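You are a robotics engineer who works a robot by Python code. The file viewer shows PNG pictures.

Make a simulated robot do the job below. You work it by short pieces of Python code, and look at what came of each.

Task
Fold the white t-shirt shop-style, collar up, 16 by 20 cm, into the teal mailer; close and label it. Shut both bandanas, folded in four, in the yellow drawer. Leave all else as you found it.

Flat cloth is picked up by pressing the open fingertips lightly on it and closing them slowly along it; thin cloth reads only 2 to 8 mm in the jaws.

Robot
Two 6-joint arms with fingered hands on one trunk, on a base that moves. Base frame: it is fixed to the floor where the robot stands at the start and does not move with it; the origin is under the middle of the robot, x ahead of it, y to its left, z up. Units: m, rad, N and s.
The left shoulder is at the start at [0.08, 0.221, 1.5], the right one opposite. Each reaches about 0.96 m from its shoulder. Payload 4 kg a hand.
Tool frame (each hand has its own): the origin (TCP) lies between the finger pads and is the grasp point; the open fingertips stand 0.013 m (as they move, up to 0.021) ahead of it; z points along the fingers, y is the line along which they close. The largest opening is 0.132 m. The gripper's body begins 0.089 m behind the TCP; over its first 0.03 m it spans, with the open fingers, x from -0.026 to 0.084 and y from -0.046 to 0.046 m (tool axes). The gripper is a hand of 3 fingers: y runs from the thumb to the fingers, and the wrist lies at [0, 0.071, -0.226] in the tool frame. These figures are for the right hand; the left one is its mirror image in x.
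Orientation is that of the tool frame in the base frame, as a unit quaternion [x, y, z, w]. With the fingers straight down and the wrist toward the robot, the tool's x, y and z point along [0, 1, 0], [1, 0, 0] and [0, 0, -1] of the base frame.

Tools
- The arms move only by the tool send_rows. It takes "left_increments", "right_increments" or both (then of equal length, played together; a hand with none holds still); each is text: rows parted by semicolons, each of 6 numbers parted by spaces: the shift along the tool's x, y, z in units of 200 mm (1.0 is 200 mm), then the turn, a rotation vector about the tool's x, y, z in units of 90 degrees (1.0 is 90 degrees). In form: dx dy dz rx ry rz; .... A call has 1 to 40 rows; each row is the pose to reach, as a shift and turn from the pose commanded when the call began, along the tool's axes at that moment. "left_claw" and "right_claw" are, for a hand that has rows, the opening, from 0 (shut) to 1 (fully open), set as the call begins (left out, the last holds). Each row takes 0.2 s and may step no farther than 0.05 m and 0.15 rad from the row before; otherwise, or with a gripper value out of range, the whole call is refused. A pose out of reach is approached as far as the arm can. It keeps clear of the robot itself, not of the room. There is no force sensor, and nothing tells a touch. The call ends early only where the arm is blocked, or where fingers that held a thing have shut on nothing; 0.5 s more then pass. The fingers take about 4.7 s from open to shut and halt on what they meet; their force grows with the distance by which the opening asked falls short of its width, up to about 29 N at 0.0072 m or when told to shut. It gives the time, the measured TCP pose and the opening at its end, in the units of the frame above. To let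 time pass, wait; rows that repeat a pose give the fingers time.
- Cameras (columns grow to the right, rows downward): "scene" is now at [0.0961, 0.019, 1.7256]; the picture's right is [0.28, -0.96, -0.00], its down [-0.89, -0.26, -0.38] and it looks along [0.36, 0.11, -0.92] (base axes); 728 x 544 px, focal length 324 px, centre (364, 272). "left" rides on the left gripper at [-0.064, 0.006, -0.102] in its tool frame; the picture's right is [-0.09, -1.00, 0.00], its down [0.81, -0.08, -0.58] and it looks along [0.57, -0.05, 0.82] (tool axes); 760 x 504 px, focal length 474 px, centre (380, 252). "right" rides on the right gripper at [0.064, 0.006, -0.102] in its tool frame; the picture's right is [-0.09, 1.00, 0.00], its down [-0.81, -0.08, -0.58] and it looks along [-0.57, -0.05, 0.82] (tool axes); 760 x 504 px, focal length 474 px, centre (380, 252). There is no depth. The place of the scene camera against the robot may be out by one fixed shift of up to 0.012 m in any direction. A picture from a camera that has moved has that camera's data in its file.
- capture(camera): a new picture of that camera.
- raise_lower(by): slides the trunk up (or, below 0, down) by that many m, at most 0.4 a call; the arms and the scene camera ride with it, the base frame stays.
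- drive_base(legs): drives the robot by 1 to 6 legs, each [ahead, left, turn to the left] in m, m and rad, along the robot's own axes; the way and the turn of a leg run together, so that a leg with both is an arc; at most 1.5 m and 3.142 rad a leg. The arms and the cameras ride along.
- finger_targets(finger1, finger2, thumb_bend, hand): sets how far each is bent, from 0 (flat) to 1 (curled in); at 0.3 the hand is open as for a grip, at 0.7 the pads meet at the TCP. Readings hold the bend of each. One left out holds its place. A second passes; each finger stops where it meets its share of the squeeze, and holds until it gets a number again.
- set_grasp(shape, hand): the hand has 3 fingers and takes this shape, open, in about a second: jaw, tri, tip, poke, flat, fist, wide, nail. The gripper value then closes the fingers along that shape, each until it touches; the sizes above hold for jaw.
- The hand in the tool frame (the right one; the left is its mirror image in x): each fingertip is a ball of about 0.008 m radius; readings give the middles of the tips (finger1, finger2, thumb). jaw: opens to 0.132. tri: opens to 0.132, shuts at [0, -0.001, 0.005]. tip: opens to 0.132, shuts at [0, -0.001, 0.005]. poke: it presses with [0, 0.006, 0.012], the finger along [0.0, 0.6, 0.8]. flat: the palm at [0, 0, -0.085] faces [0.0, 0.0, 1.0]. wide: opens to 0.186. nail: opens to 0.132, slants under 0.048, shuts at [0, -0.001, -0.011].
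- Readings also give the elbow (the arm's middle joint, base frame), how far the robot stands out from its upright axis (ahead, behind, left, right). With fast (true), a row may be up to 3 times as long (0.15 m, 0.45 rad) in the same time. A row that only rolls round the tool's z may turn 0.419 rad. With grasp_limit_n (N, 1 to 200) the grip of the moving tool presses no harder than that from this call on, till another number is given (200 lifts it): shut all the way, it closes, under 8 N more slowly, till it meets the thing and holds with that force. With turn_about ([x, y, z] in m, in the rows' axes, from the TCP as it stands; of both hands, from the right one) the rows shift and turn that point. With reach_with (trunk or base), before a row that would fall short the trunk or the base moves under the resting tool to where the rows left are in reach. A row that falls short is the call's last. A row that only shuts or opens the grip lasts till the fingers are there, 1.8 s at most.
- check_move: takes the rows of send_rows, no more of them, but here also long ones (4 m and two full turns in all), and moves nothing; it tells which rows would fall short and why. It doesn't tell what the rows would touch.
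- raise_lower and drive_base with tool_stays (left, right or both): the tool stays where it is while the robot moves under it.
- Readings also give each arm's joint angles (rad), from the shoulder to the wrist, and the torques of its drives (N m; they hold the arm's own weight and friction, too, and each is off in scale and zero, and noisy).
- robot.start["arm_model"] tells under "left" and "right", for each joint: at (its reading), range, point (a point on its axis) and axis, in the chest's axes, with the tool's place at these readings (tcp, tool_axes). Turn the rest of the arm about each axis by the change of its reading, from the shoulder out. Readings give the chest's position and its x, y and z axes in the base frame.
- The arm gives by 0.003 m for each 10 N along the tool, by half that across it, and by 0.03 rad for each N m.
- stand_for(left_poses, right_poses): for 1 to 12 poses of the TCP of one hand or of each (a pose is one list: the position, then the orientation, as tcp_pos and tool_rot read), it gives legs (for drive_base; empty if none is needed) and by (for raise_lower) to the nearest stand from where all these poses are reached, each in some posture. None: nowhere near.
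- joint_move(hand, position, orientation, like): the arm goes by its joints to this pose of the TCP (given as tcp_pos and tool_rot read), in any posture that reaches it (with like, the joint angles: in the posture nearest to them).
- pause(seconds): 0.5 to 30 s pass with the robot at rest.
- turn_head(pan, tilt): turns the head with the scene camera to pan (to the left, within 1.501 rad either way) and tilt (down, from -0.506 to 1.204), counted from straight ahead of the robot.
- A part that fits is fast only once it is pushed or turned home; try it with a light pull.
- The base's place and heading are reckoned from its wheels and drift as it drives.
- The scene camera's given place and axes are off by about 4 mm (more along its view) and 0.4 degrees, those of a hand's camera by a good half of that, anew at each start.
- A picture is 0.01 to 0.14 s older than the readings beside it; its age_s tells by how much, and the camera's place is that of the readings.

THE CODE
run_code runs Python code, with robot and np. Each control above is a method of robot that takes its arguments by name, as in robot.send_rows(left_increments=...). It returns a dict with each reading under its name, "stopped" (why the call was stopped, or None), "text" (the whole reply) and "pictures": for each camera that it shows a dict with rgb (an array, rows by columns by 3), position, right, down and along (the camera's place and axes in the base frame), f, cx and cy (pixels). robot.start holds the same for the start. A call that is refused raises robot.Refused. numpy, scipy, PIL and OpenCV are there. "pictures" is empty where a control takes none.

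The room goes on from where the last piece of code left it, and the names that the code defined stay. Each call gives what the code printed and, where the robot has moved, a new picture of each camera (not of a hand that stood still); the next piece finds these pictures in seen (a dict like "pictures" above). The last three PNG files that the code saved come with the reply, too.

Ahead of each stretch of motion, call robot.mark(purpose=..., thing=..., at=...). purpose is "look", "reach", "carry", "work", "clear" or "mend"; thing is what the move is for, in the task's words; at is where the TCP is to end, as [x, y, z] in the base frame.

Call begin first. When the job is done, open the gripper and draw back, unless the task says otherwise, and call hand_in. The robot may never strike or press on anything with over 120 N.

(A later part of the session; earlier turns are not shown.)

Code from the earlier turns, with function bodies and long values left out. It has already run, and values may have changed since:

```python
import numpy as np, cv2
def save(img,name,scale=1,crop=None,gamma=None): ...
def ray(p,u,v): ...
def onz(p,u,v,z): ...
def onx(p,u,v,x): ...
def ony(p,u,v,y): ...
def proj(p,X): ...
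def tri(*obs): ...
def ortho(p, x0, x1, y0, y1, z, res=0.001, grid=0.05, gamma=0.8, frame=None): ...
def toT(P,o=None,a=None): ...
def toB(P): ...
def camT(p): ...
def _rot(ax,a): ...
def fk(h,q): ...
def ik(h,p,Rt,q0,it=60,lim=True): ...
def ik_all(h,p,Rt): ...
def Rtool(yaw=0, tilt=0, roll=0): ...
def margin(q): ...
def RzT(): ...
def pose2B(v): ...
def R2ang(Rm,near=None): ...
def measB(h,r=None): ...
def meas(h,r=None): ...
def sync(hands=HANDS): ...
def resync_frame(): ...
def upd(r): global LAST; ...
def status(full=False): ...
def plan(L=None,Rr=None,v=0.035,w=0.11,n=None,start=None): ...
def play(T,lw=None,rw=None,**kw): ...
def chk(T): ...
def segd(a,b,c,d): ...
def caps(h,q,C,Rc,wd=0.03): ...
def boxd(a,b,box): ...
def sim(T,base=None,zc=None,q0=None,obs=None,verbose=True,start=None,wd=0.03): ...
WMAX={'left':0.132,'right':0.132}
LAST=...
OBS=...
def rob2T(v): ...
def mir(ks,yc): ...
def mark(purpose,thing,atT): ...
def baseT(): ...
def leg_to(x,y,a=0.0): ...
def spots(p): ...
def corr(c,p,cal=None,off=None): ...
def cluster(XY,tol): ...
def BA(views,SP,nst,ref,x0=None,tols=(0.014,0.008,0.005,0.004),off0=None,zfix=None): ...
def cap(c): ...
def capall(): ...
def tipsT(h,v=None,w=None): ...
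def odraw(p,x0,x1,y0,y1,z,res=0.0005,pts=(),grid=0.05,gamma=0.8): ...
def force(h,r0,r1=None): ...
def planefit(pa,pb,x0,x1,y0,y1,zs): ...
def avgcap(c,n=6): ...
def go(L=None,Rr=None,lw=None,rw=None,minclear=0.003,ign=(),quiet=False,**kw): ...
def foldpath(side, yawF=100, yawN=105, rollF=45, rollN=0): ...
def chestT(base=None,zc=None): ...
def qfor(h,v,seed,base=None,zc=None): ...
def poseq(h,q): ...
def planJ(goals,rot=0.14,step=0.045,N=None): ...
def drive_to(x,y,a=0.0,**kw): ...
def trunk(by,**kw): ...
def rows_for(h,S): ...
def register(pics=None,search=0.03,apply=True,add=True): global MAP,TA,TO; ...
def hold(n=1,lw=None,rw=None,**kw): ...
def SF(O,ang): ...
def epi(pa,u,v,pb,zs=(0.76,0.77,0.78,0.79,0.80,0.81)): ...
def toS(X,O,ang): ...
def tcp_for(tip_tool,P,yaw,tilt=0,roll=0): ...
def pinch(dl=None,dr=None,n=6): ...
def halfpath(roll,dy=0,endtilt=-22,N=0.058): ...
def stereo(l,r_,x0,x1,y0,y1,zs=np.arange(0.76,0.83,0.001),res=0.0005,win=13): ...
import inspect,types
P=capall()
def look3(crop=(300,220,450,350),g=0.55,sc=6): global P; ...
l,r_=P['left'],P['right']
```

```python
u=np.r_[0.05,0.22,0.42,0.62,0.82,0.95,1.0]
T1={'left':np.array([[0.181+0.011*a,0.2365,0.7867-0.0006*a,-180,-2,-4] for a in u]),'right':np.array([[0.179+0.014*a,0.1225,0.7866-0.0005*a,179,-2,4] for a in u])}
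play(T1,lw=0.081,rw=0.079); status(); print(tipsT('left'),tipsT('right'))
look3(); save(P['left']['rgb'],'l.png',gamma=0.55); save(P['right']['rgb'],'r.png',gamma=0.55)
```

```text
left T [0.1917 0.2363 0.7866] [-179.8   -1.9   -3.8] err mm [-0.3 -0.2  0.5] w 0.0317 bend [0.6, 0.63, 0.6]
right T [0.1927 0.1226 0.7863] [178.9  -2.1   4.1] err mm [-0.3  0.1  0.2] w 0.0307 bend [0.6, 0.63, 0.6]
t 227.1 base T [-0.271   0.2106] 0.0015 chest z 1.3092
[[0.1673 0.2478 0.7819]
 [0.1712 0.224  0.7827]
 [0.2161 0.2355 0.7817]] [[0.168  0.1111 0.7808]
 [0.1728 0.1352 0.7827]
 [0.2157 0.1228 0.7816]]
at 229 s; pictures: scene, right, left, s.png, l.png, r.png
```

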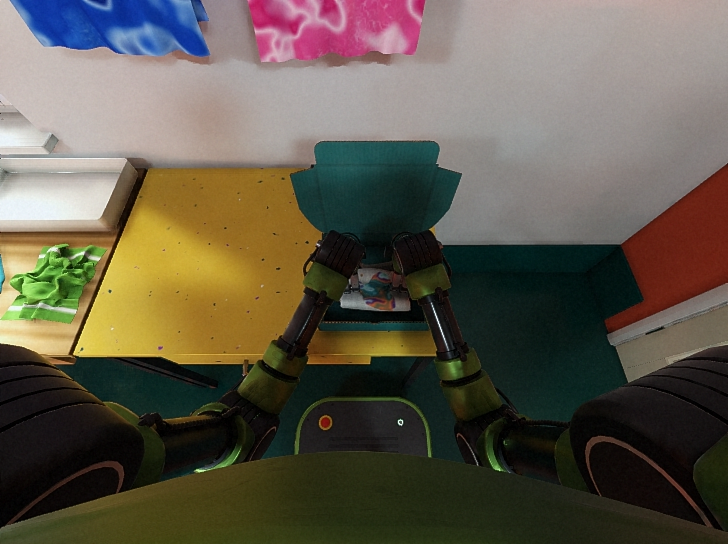

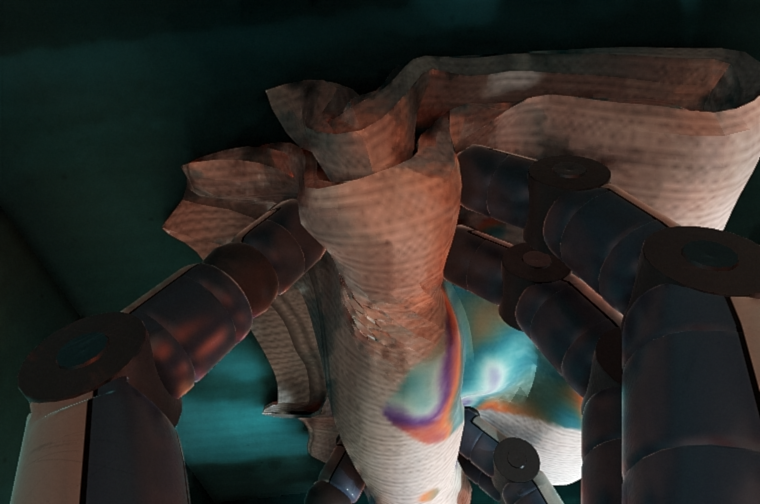

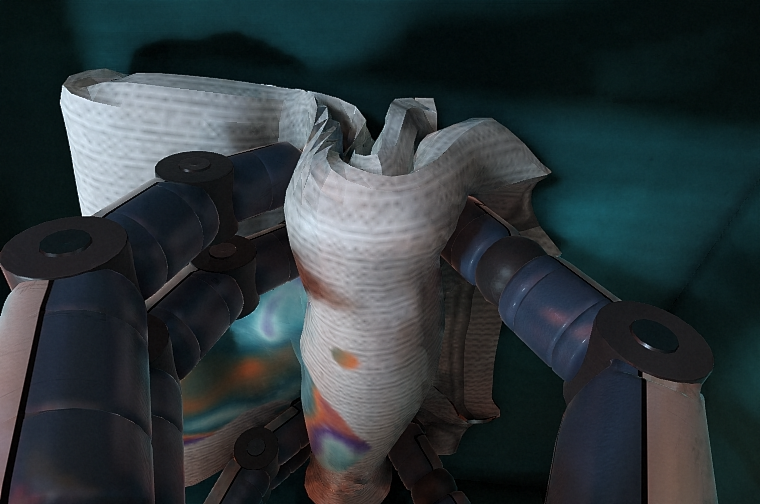

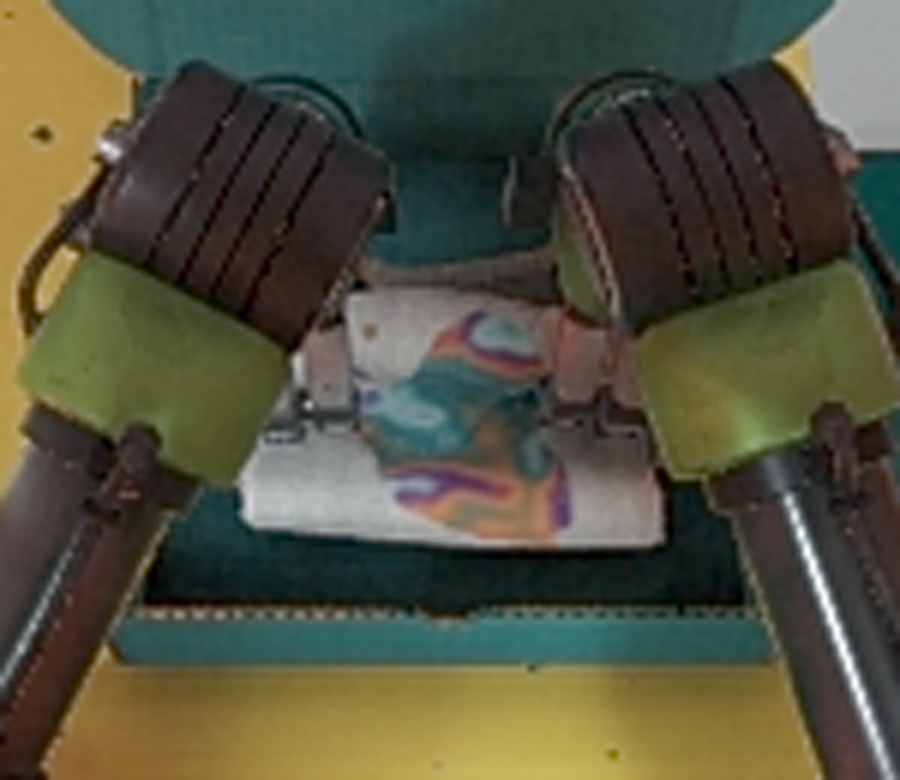

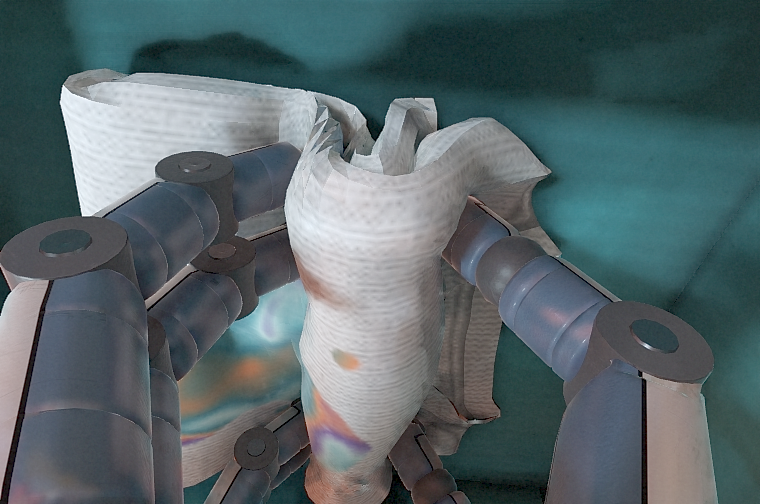

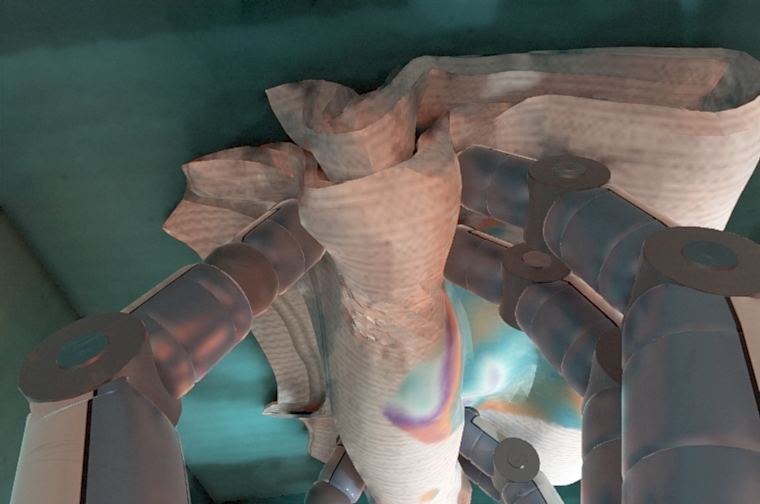

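```python
print(LAST['text'][:2500]); print(WMAX); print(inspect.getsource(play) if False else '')
r=robot.capture(camera='left'); print(r['text'][:1500])
```

```text
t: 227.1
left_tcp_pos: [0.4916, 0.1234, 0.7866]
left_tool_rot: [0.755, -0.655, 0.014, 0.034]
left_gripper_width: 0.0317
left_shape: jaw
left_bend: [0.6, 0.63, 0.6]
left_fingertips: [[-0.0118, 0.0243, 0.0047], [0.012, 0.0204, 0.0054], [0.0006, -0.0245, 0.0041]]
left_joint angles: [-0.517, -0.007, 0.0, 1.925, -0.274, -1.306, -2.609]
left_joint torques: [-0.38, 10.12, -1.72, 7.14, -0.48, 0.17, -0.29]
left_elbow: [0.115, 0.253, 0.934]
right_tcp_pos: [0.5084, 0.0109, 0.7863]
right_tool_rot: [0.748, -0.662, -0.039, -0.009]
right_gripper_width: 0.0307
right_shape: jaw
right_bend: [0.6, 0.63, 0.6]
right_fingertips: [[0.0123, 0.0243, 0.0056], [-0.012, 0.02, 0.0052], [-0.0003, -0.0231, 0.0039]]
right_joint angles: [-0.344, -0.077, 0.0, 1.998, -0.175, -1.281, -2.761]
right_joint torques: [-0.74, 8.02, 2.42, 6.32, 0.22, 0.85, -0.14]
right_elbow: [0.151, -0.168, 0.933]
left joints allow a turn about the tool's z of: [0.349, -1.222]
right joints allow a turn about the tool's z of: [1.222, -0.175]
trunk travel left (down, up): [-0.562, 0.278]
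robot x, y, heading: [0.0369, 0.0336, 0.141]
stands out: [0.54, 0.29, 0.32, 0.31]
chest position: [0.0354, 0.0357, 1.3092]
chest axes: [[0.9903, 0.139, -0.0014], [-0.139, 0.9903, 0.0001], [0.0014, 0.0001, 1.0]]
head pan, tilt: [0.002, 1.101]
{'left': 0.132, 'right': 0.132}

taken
at 229 s; pictures: none, as the robot has not moved
```

```python
mark('mend','white t-shirt',[0.192,0.236,0.786])
r=upd(robot.finger_targets(finger1=0.52,finger2=0.52,thumb_bend=0.52,hand='left')); status(); print(tipsT('left'))
look3(); save(P['left']['rgb'],'l.png',gamma=0.55)
```

```text
left T [0.1918 0.2363 0.7864] [-179.8   -1.9   -3.8] err mm [-0.2 -0.2  0.3] w 0.0614 bend [0.52, 0.52, 0.52]
right T [0.1927 0.1226 0.7863] [178.9  -2.1   4.1] err mm [-0.3  0.1  0.2] w 0.029 bend [0.6, 0.63, 0.6]
t 229.5 base T [-0.2709  0.2106] 0.0015 chest z 1.3092
[[0.1553 0.2479 0.7821]
 [0.155  0.2243 0.7834]
 [0.2306 0.2366 0.7809]]
at 231 s; pictures: scene, left, s.png, l.png
```

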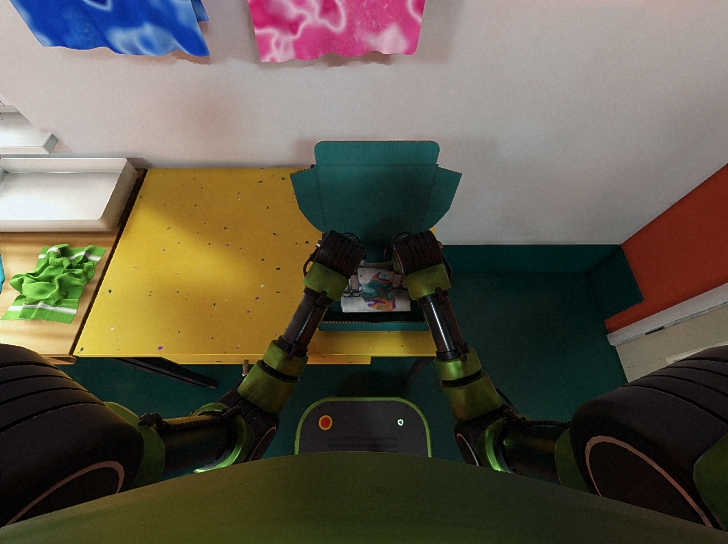

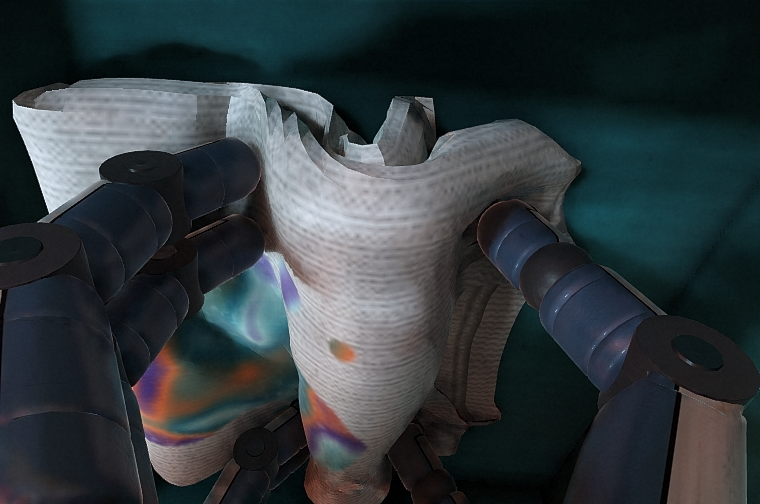

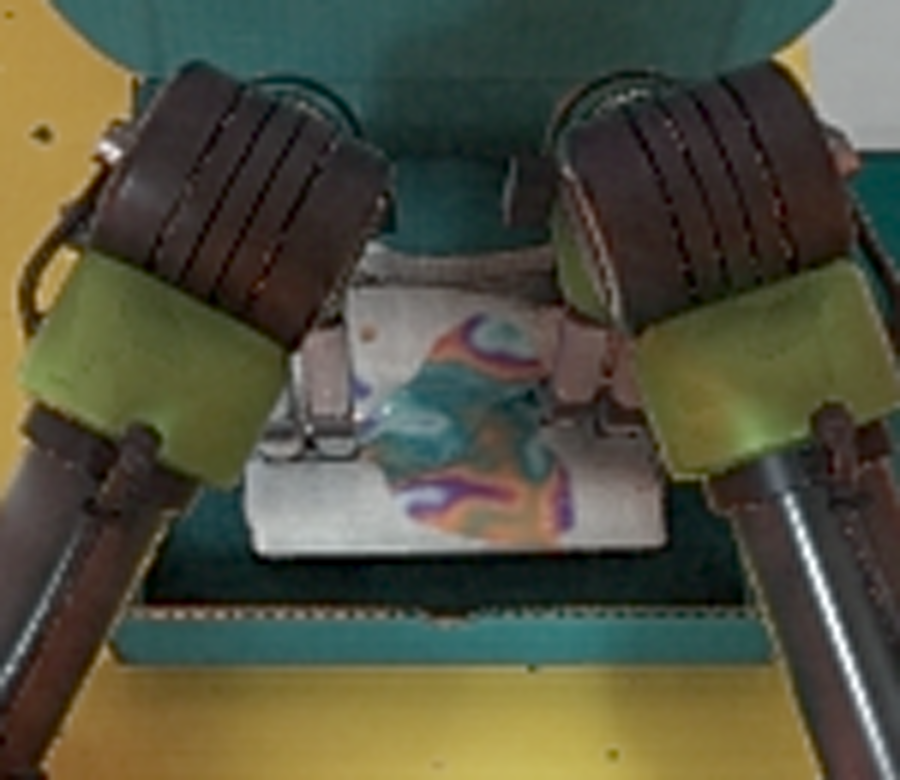

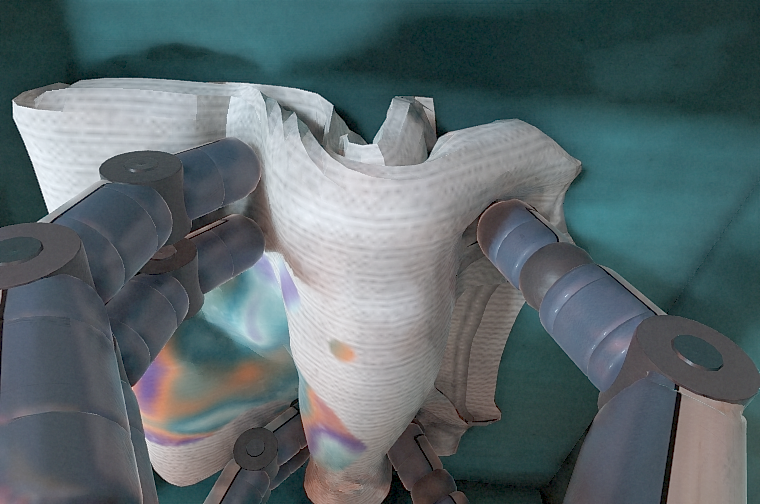

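```python
mark('mend','white t-shirt',[0.193,0.123,0.786])
r=upd(robot.finger_targets(finger1=0.50,finger2=0.50,thumb_bend=0.49,hand='right')); status(); print(tipsT('right'))
look3(); save(P['left']['rgb'],'l.png',gamma=0.55); save(P['right']['rgb'],'r.png',gamma=0.55)
```

```text
left T [0.1918 0.2363 0.7864] [-179.8   -2.    -3.8] err mm [-0.2 -0.2  0.3] w 0.0614 bend [0.52, 0.52, 0.52]
right T [0.1929 0.1225 0.7861] [178.9  -2.1   4.1] err mm [-0.1  0.   0. ] w 0.0696 bend [0.5, 0.5, 0.49]
t 231.8 base T [-0.2709  0.2106] 0.0015 chest z 1.3092
[[0.1521 0.1113 0.7825]
 [0.1522 0.1355 0.7833]
 [0.2371 0.1214 0.7805]]
at 236 s; pictures: scene, right, s.png, l.png, r.png
```

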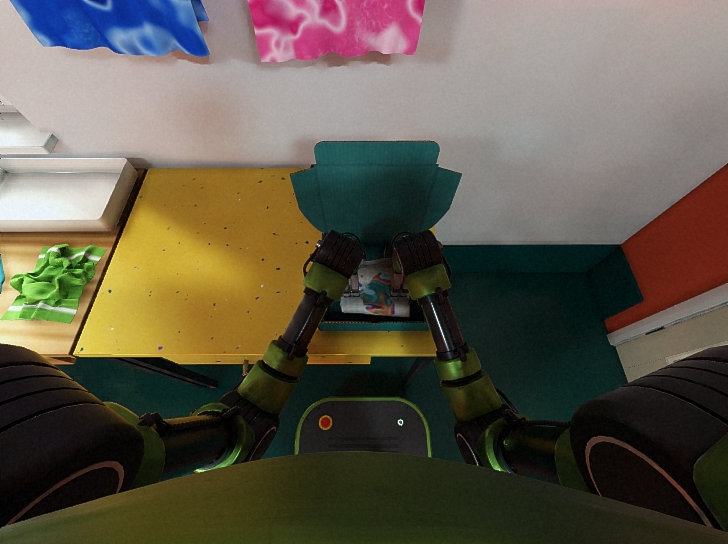

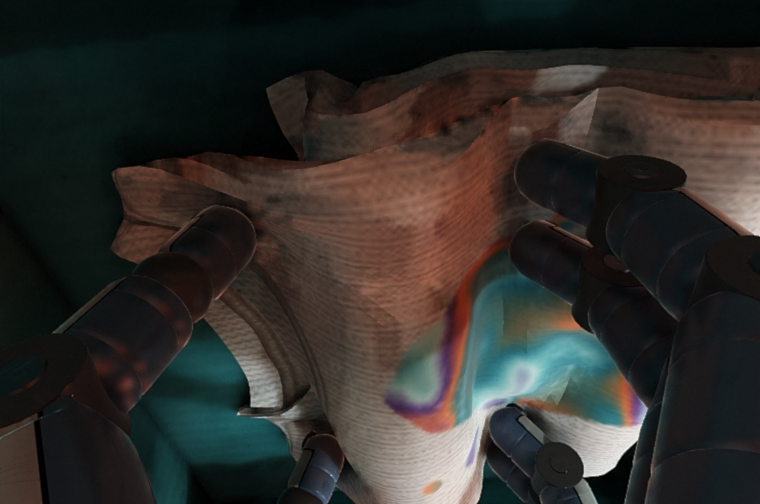

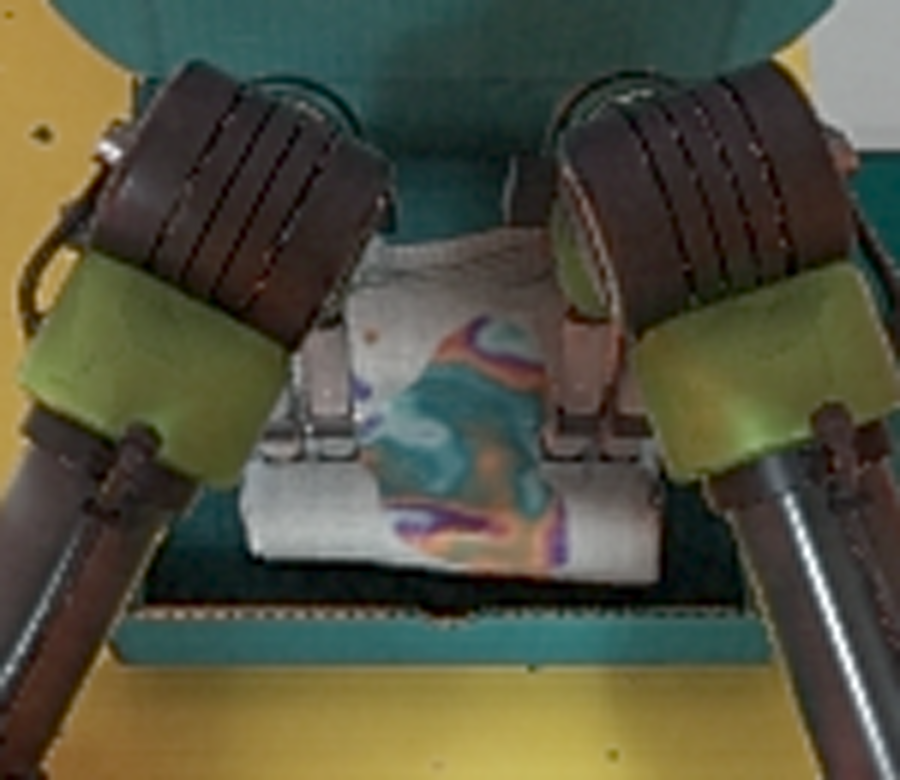

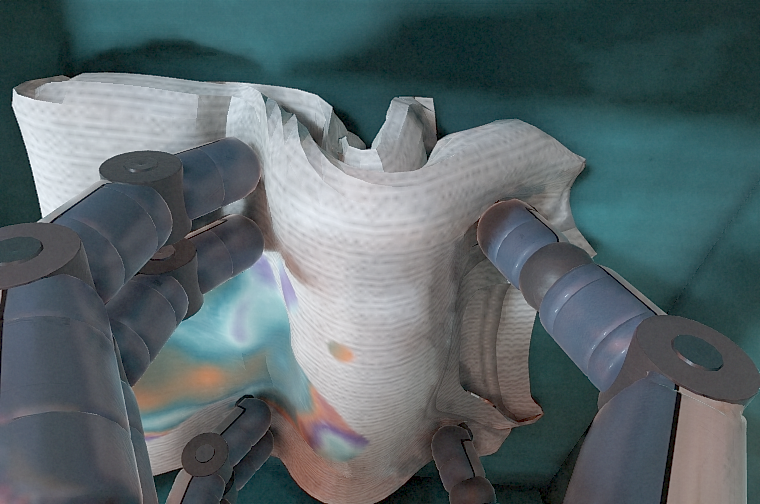

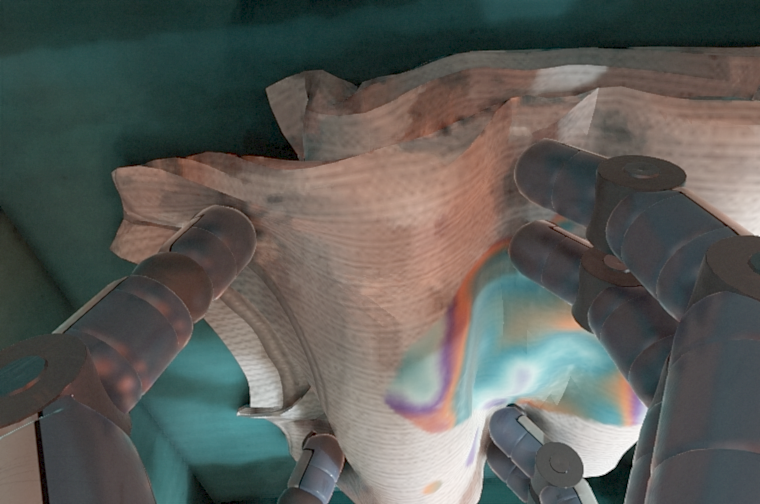

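```python
mark('work','white t-shirt',[0.192,0.18,0.784])
T1={'left':np.array([[0.192,0.2365,0.7850,-180,-3.6,-4],[0.192,0.2365,0.7836,-180,-5.2,-4]]),'right':np.array([[0.193,0.1225,0.7848,179,-3.2,4],[0.193,0.1225,0.7835,179,-4.4,4]])}
play(T1); status(); print(tipsT('left'),tipsT('right'))
r=upd(robot.finger_targets(finger1=0.41,finger2=0.41,thumb_bend=0.42,hand='left')); status(); print(tipsT('left'))
look3(); save(P['left']['rgb'],'l.png',gamma=0.55); save(P['right']['rgb'],'r.png',gamma=0.55)
```

```text
left T [0.1918 0.2369 0.7834] [-179.9   -5.1   -3.9] err mm [-0.2  0.4 -0.2] w 0.0617 bend [0.52, 0.52, 0.52]
right T [0.1933 0.1224 0.7844] [179.3  -4.2   4. ] err mm [ 0.3 -0.1  0.9] w 0.0698 bend [0.5, 0.5, 0.49]
t 237.0 base T [-0.2709  0.2106] 0.0015 chest z 1.3092
[[0.1551 0.2488 0.7812]
 [0.1548 0.2251 0.7825]
 [0.2302 0.2369 0.7757]] [[0.1513 0.1111 0.7814]
 [0.1515 0.1356 0.7834]
 [0.2373 0.1217 0.7772]]
left T [0.1917 0.2369 0.7835] [-179.9   -5.1   -3.8] err mm [-0.3  0.4 -0.1] w 0.0953 bend [0.42, 0.41, 0.43]
right T [0.193  0.1224 0.7844] [179.3  -4.2   4.1] err mm [ 0.  -0.1  0.9] w 0.0701 bend [0.5, 0.5, 0.49]
t 238.2 base T [-0.271   0.2106] 0.0015 chest z 1.3092
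[[0.1376 0.2486 0.7819]
 [0.1354 0.225  0.7841]
 [0.2456 0.2369 0.7743]]
at 243 s; pictures: scene, left, s.png, l.png, r.png
```

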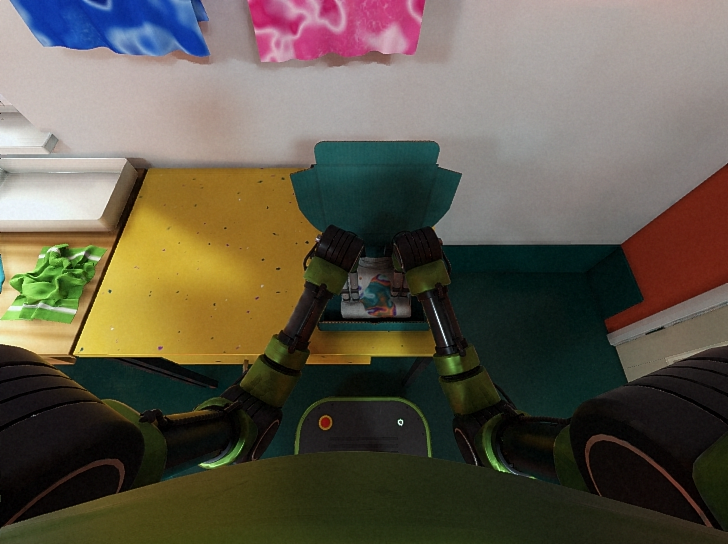

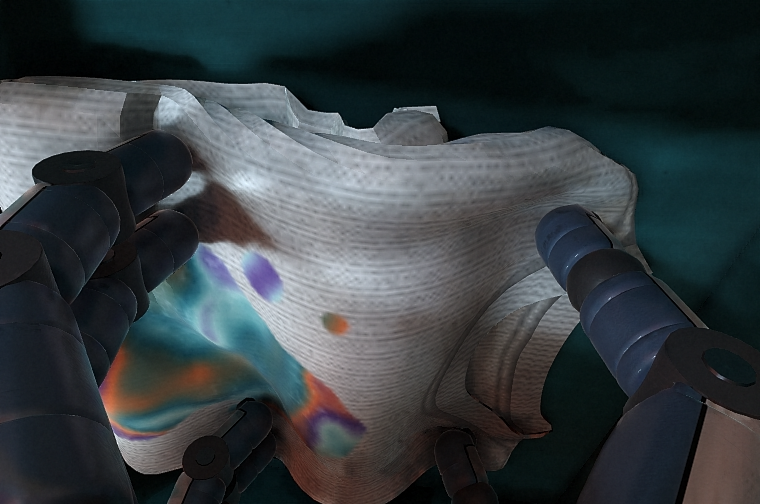

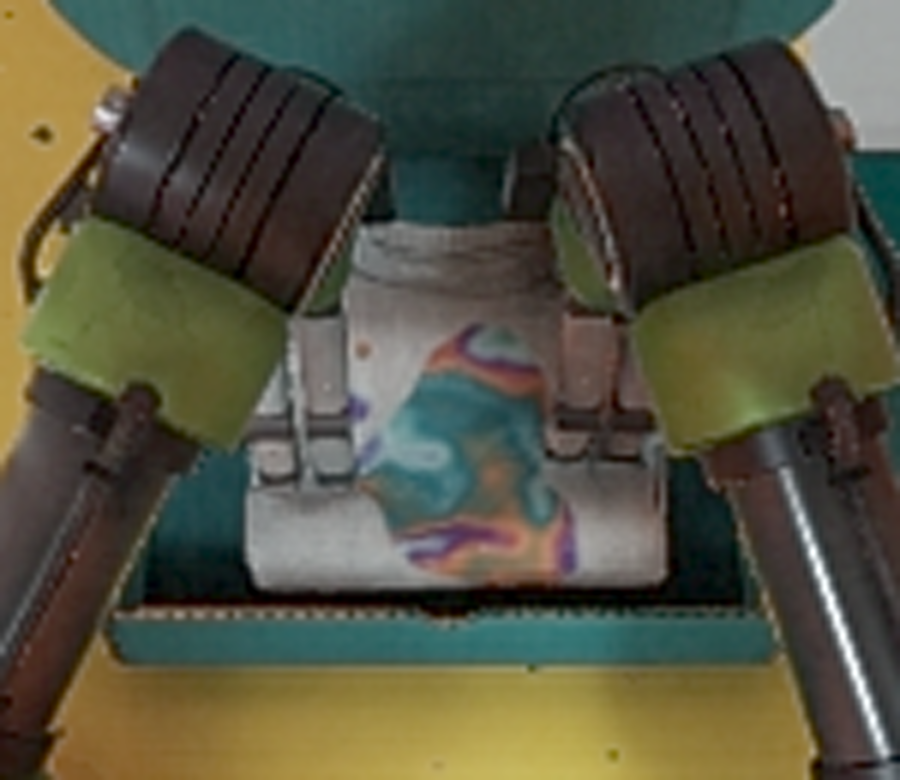

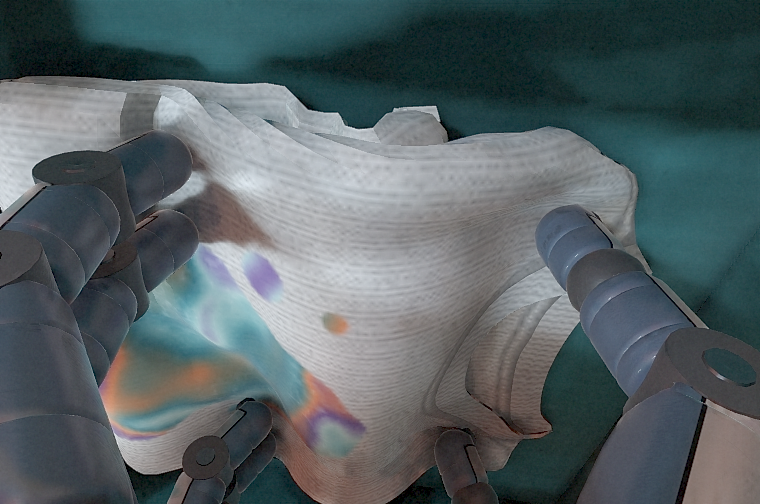

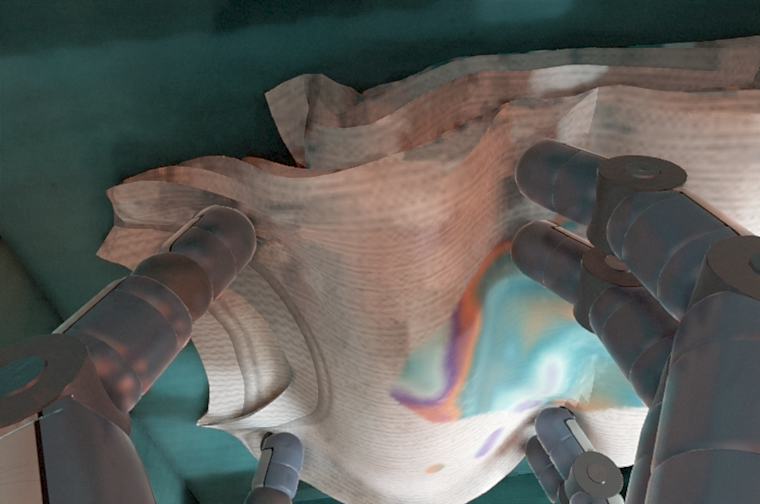

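```python
r=upd(robot.finger_targets(finger1=0.48,finger2=0.48,thumb_bend=0.41,hand='right')); status(); print(tipsT('right'))
look3(); save(P['left']['rgb'],'l.png',gamma=0.55); save(P['right']['rgb'],'r.png',gamma=0.55)
```

```text
left T [0.1917 0.2369 0.7835] [-179.9   -5.1   -3.8] err mm [-0.3  0.4 -0.1] w 0.0953 bend [0.42, 0.41, 0.43]
right T [0.1931 0.1223 0.7844] [179.3  -4.2   4.1] err mm [ 0.1 -0.2  0.9] w 0.085 bend [0.49, 0.49, 0.42]
t 248.0 base T [-0.2709  0.2106] 0.0015 chest z 1.3092
[[0.15   0.1111 0.7822]
 [0.1506 0.1351 0.7842]
 [0.2484 0.1221 0.7759]]
at 250 s; pictures: scene, right, s.png, l.png, r.png
```

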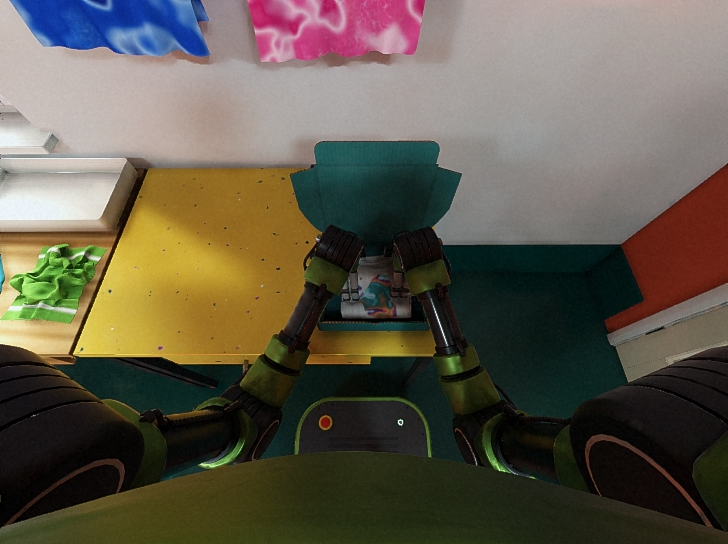

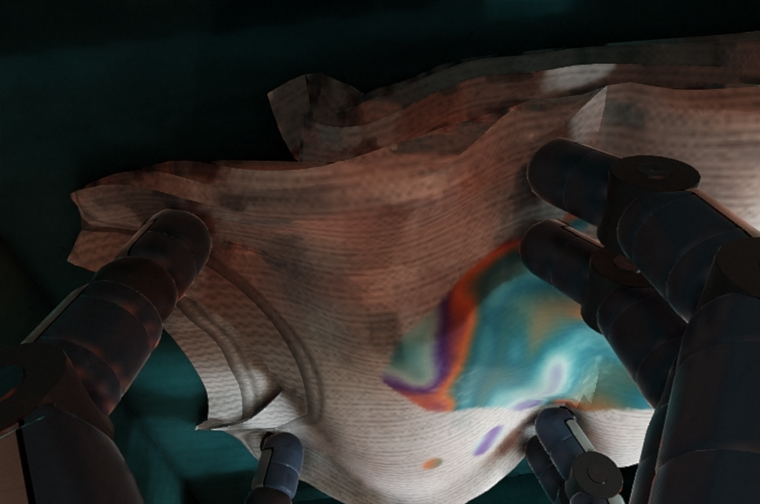

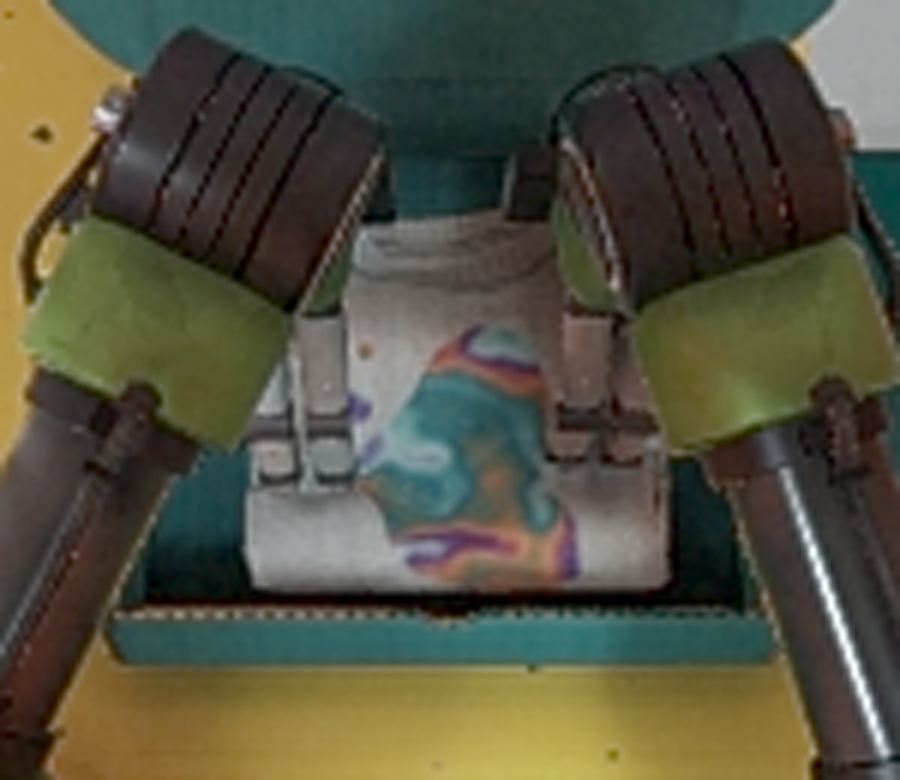

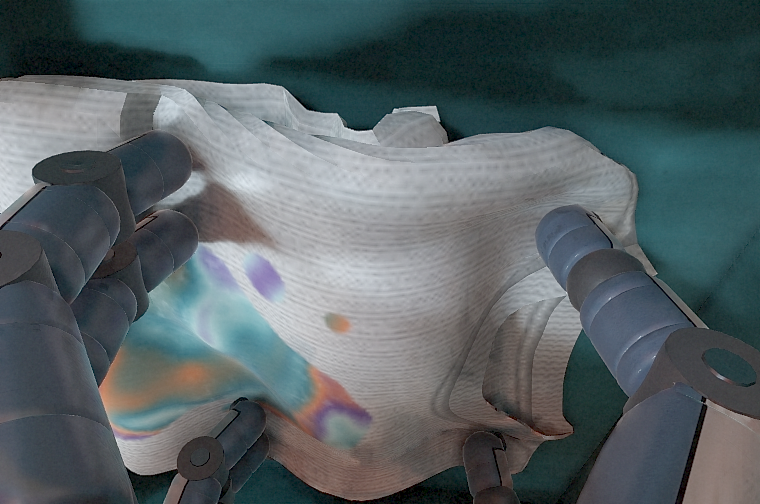

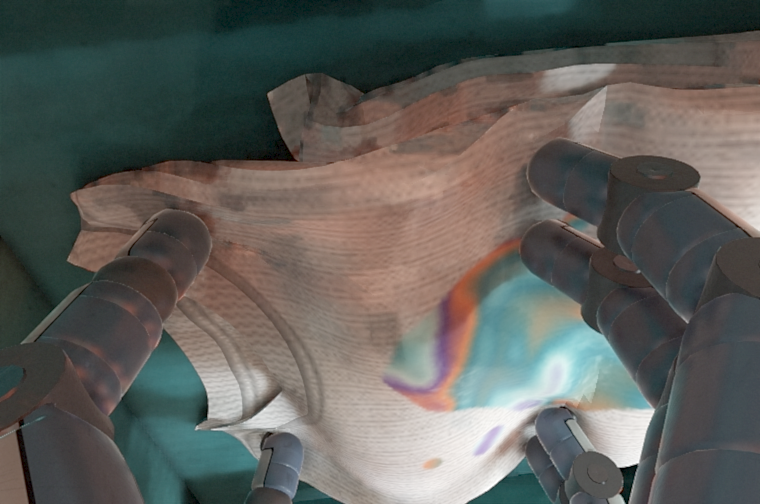

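```python
mark('clear','white t-shirt',[0.19,0.18,0.85])
go([[0.191,0.238,0.815,-180,-4,-4],[0.188,0.252,0.855,-180,0,-4]],[[0.192,0.121,0.815,179,-3,4],[0.188,0.107,0.855,179,0,4]],v=0.025,quiet=True)
look3(); save(P['left']['rgb'],'l.png',gamma=0.55); save(P['right']['rgb'],'r.png',gamma=0.55)
```

```text
left T [0.1882 0.2518 0.8552] [-179.9    0.1   -4. ] err mm [ 0.2 -0.2  0.2] w 0.0965 bend [0.41, 0.41, 0.42]
right T [0.1877 0.1064 0.8553] [179.3   0.1   4.1] err mm [-0.3 -0.6  0.3] w 0.0862 bend [0.48, 0.48, 0.42]
t 251.4 base T [-0.271   0.2106] 0.0015 chest z 1.3092
at 251 s; pictures: scene, right, left, s.png, l.png, r.png
```

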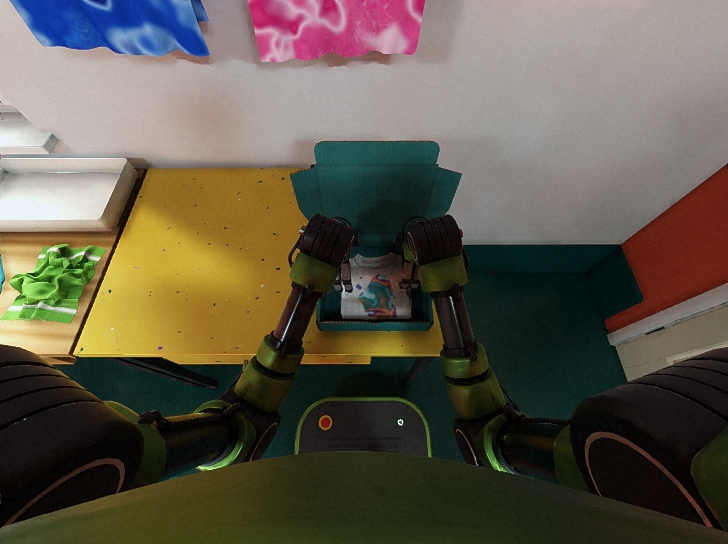

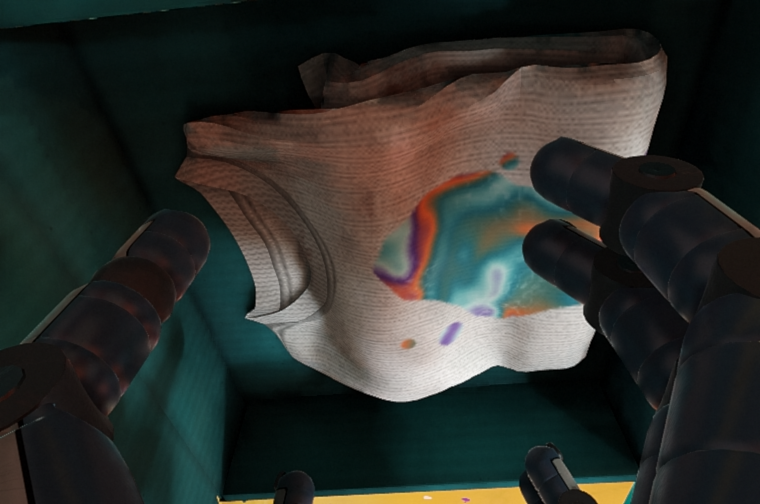

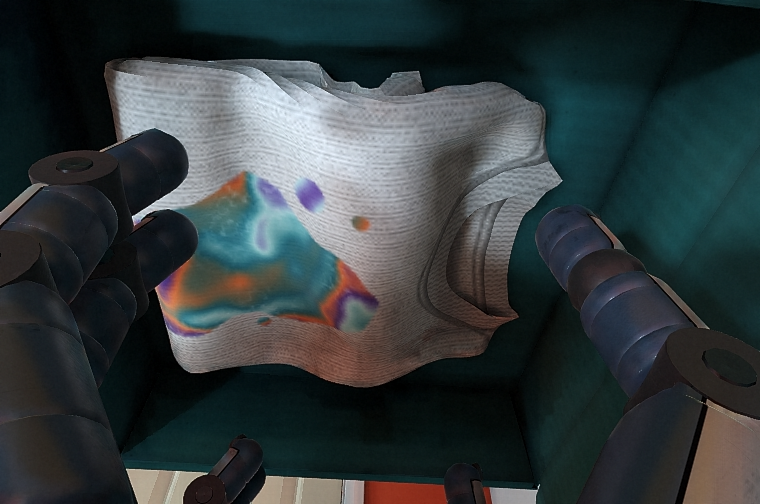

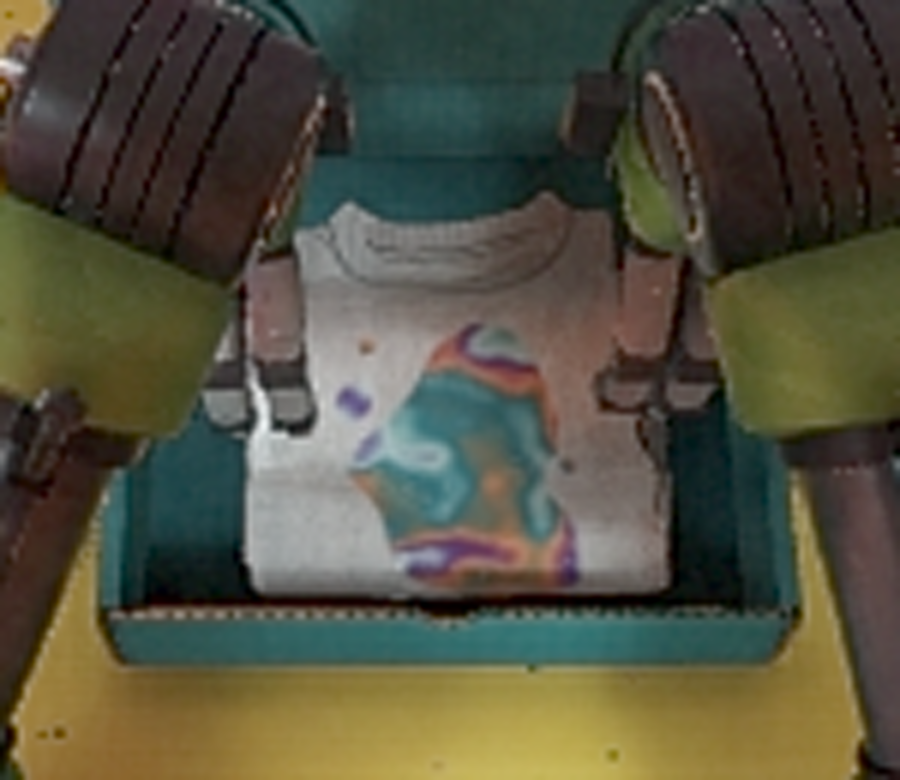

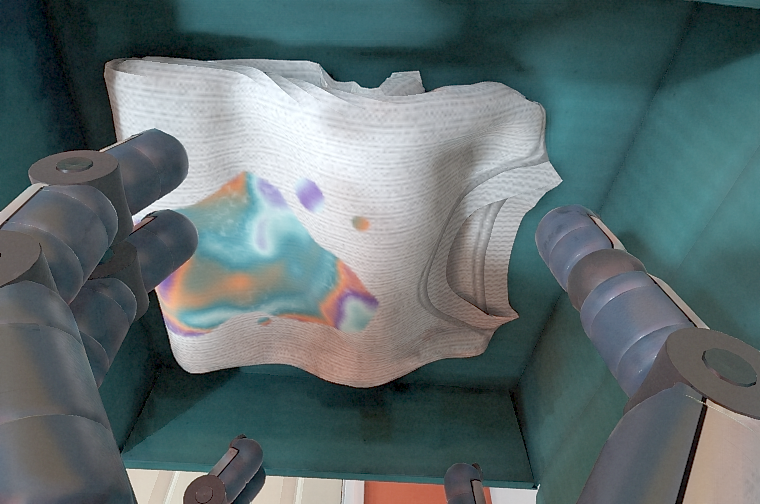

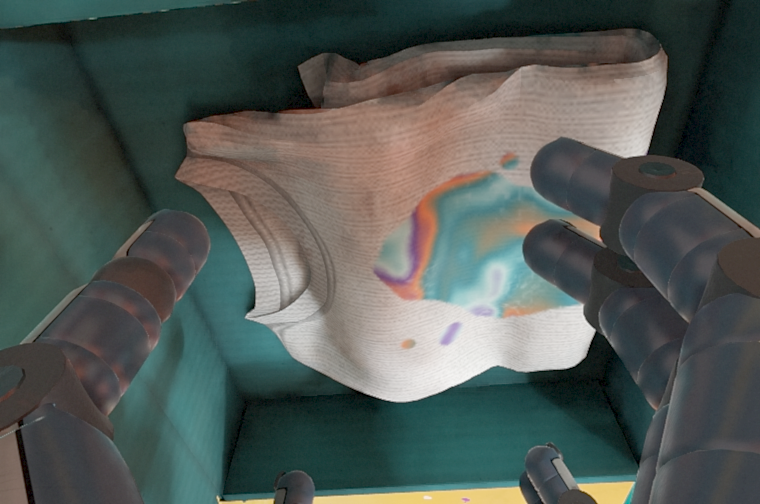

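```python
l,r_=P['left'],P['right']
for nm,a,b in[('L sh',(545,106),(291,356)),('R sh',(484,352),(185,125)),('R neck',(519,318),(175,177)),('L neck',(563,181),(245,316)),('fold R',(183,370),(666,55)),('fold L',(106,70),(586,358)),('dot',(361,223),(408,344)),('purple',(309,195),(450,334)),('tip',(378,303),(374,270)),('greendot',(265,320),(509,160))]:
    print(nm,tri((l,*a),(r_,*b)))
print('L hem',[onz(l,421,71,z) for z in(0.765,0.775)]);print('R hem',[onz(r_,299,66,z) for z in(0.765,0.775)])
print('L low edge',[onz(l,u,v,0.772) for u,v in[(130,57),(220,58),(318,63),(360,88)]])
print('R low edge',[onz(r_,u,v,0.772) for u,v in[(640,29),(560,33),(450,43),(365,62),(325,53)]])
print('hump L',ony(r_,400,401,0.245),'hump R',ony(l,360,386,0.11))
print('wall top L',[onz(r_,u,v,0.824) for u,v in[(222,497),(640,481)]],'wall top R',[onz(l,u,v,0.824) for u,v in[(127,468),(535,487)]])
print('floor corners',onz(r_,245,398,0.763),onz(r_,603,380,0.763),onz(l,160,364,0.763),onz(l,512,389,0.763))
```

```text
L sh (array([0.2575, 0.2565, 0.768 ]), [0.0004, 0.0004])
R sh (array([0.2668, 0.1059, 0.7719]), [0.0003, 0.0003])
R neck (array([0.2824, 0.1312, 0.7663]), [0.0002, 0.0002])
L neck (array([0.277 , 0.222 , 0.7658]), [0.0003, 0.0003])
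fold R (array([0.0922, 0.0922, 0.7882]), [0.0002, 0.0002])
fold L (array([0.0889, 0.259 , 0.7817]), [0.001, 0.001])
dot (array([0.1861, 0.2142, 0.8006]), [0.0, 0.0])
purple (array([0.1645, 0.2196, 0.7916]), [0.0003, 0.0003])
tip (array([0.1974, 0.1672, 0.7981]), [0.0, 0.0])
greendot (array([0.1393, 0.1303, 0.7803]), [0.0002, 0.0002])
L hem [array([0.2051, 0.2646, 0.765 ]), array([0.2039, 0.2678, 0.775 ])]
R hem [array([0.2179, 0.0901, 0.765 ]), array([0.216 , 0.0871, 0.775 ])]
L low edge [array([0.0951, 0.2613, 0.772 ]), array([0.1287, 0.2642, 0.772 ]), array([0.1652, 0.266 , 0.772 ]), array([0.1816, 0.258 , 0.772 ])]
R low edge [array([0.0946, 0.0879, 0.772 ]), array([0.1225, 0.0863, 0.772 ]), array([0.1612, 0.0857, 0.772 ]), array([0.1922, 0.0891, 0.772 ]), array([0.2062, 0.0844, 0.772 ])]
hump L [0.1927 0.245  0.8114] hump R [0.1931 0.11   0.8042]
wall top L [array([0.3038, 0.3123, 0.824 ]), array([0.0618, 0.3197, 0.824 ])] wall top R [array([0.0651, 0.0467, 0.824 ]), array([0.3031, 0.0478, 0.824 ])]
floor corners [0.3007 0.3033 0.763 ] [0.0623 0.3092 0.763 ] [0.0648 0.0621 0.763 ] [0.2994 0.0583 0.763 ]
at 251 s; pictures: none, as the robot has not moved
```

```python
for k in('bfront','bleft','bright','bback'): OBS[k]=(OBS[k][0],OBS[k][1][:2]+(0.826,))
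mark('reach','white t-shirt',[0.157,0.178,0.786])
go([[0.160,0.236,0.832,-180,2,-5],[0.157,0.233,0.7855,-180,2.5,-5]],[[0.160,0.121,0.832,179,2,5],[0.157,0.124,0.7855,179,2.5,5]],lw=0.014,rw=0.014,n=[12,6])
print(tipsT('left'),tipsT('right'))
look3(); save(P['left']['rgb'],'l.png',gamma=0.55); save(P['right']['rgb'],'r.png',gamma=0.55)
```

```text
rows 18
  left {'err': 0.0, 'marg': 0.316, 'dq': 0.03, 'j4': 2.048, 'at': (0, 7)} q [-0.59 -0.14  0.    2.05 -0.35 -1.25 -2.52]
  right {'err': 0.0, 'marg': 0.193, 'dq': 0.032, 'j4': 2.123, 'at': (0, 7)} q [-0.41 -0.22  0.    2.12 -0.24 -1.2  -2.67]
  clear {'arms': (0.031, 17, 'wrist', 'wrist'), 'lid': (0.049, 0, 'left', 'th'), 'bfront': (0.031, 17, 'left', 'f'), 'bleft': (0.043, 17, 'left', 'cam'), 'bright': (0.041, 0, 'right', 'f')}
left T [0.1569 0.2332 0.7866] [-180.1    2.5   -5. ] err mm [-0.1  0.2  1.1] w 0.0149 bend [0.66, 0.66, 0.65]
right T [0.1572 0.1239 0.7863] [179.1   2.5   5. ] err mm [ 0.2 -0.1  0.8] w 0.0137 bend [0.66, 0.66, 0.66]
t 255.6 base T [-0.2709  0.2106] 0.0015 chest z 1.3093
[[0.1436 0.245  0.7802]
 [0.1432 0.2215 0.7824]
 [0.1733 0.2329 0.7833]] [[0.1421 0.1124 0.7794]
 [0.1426 0.1369 0.7816]
 [0.1732 0.1239 0.7832]]
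at 256 s; pictures: scene, right, left, s.png, l.png, r.png
```

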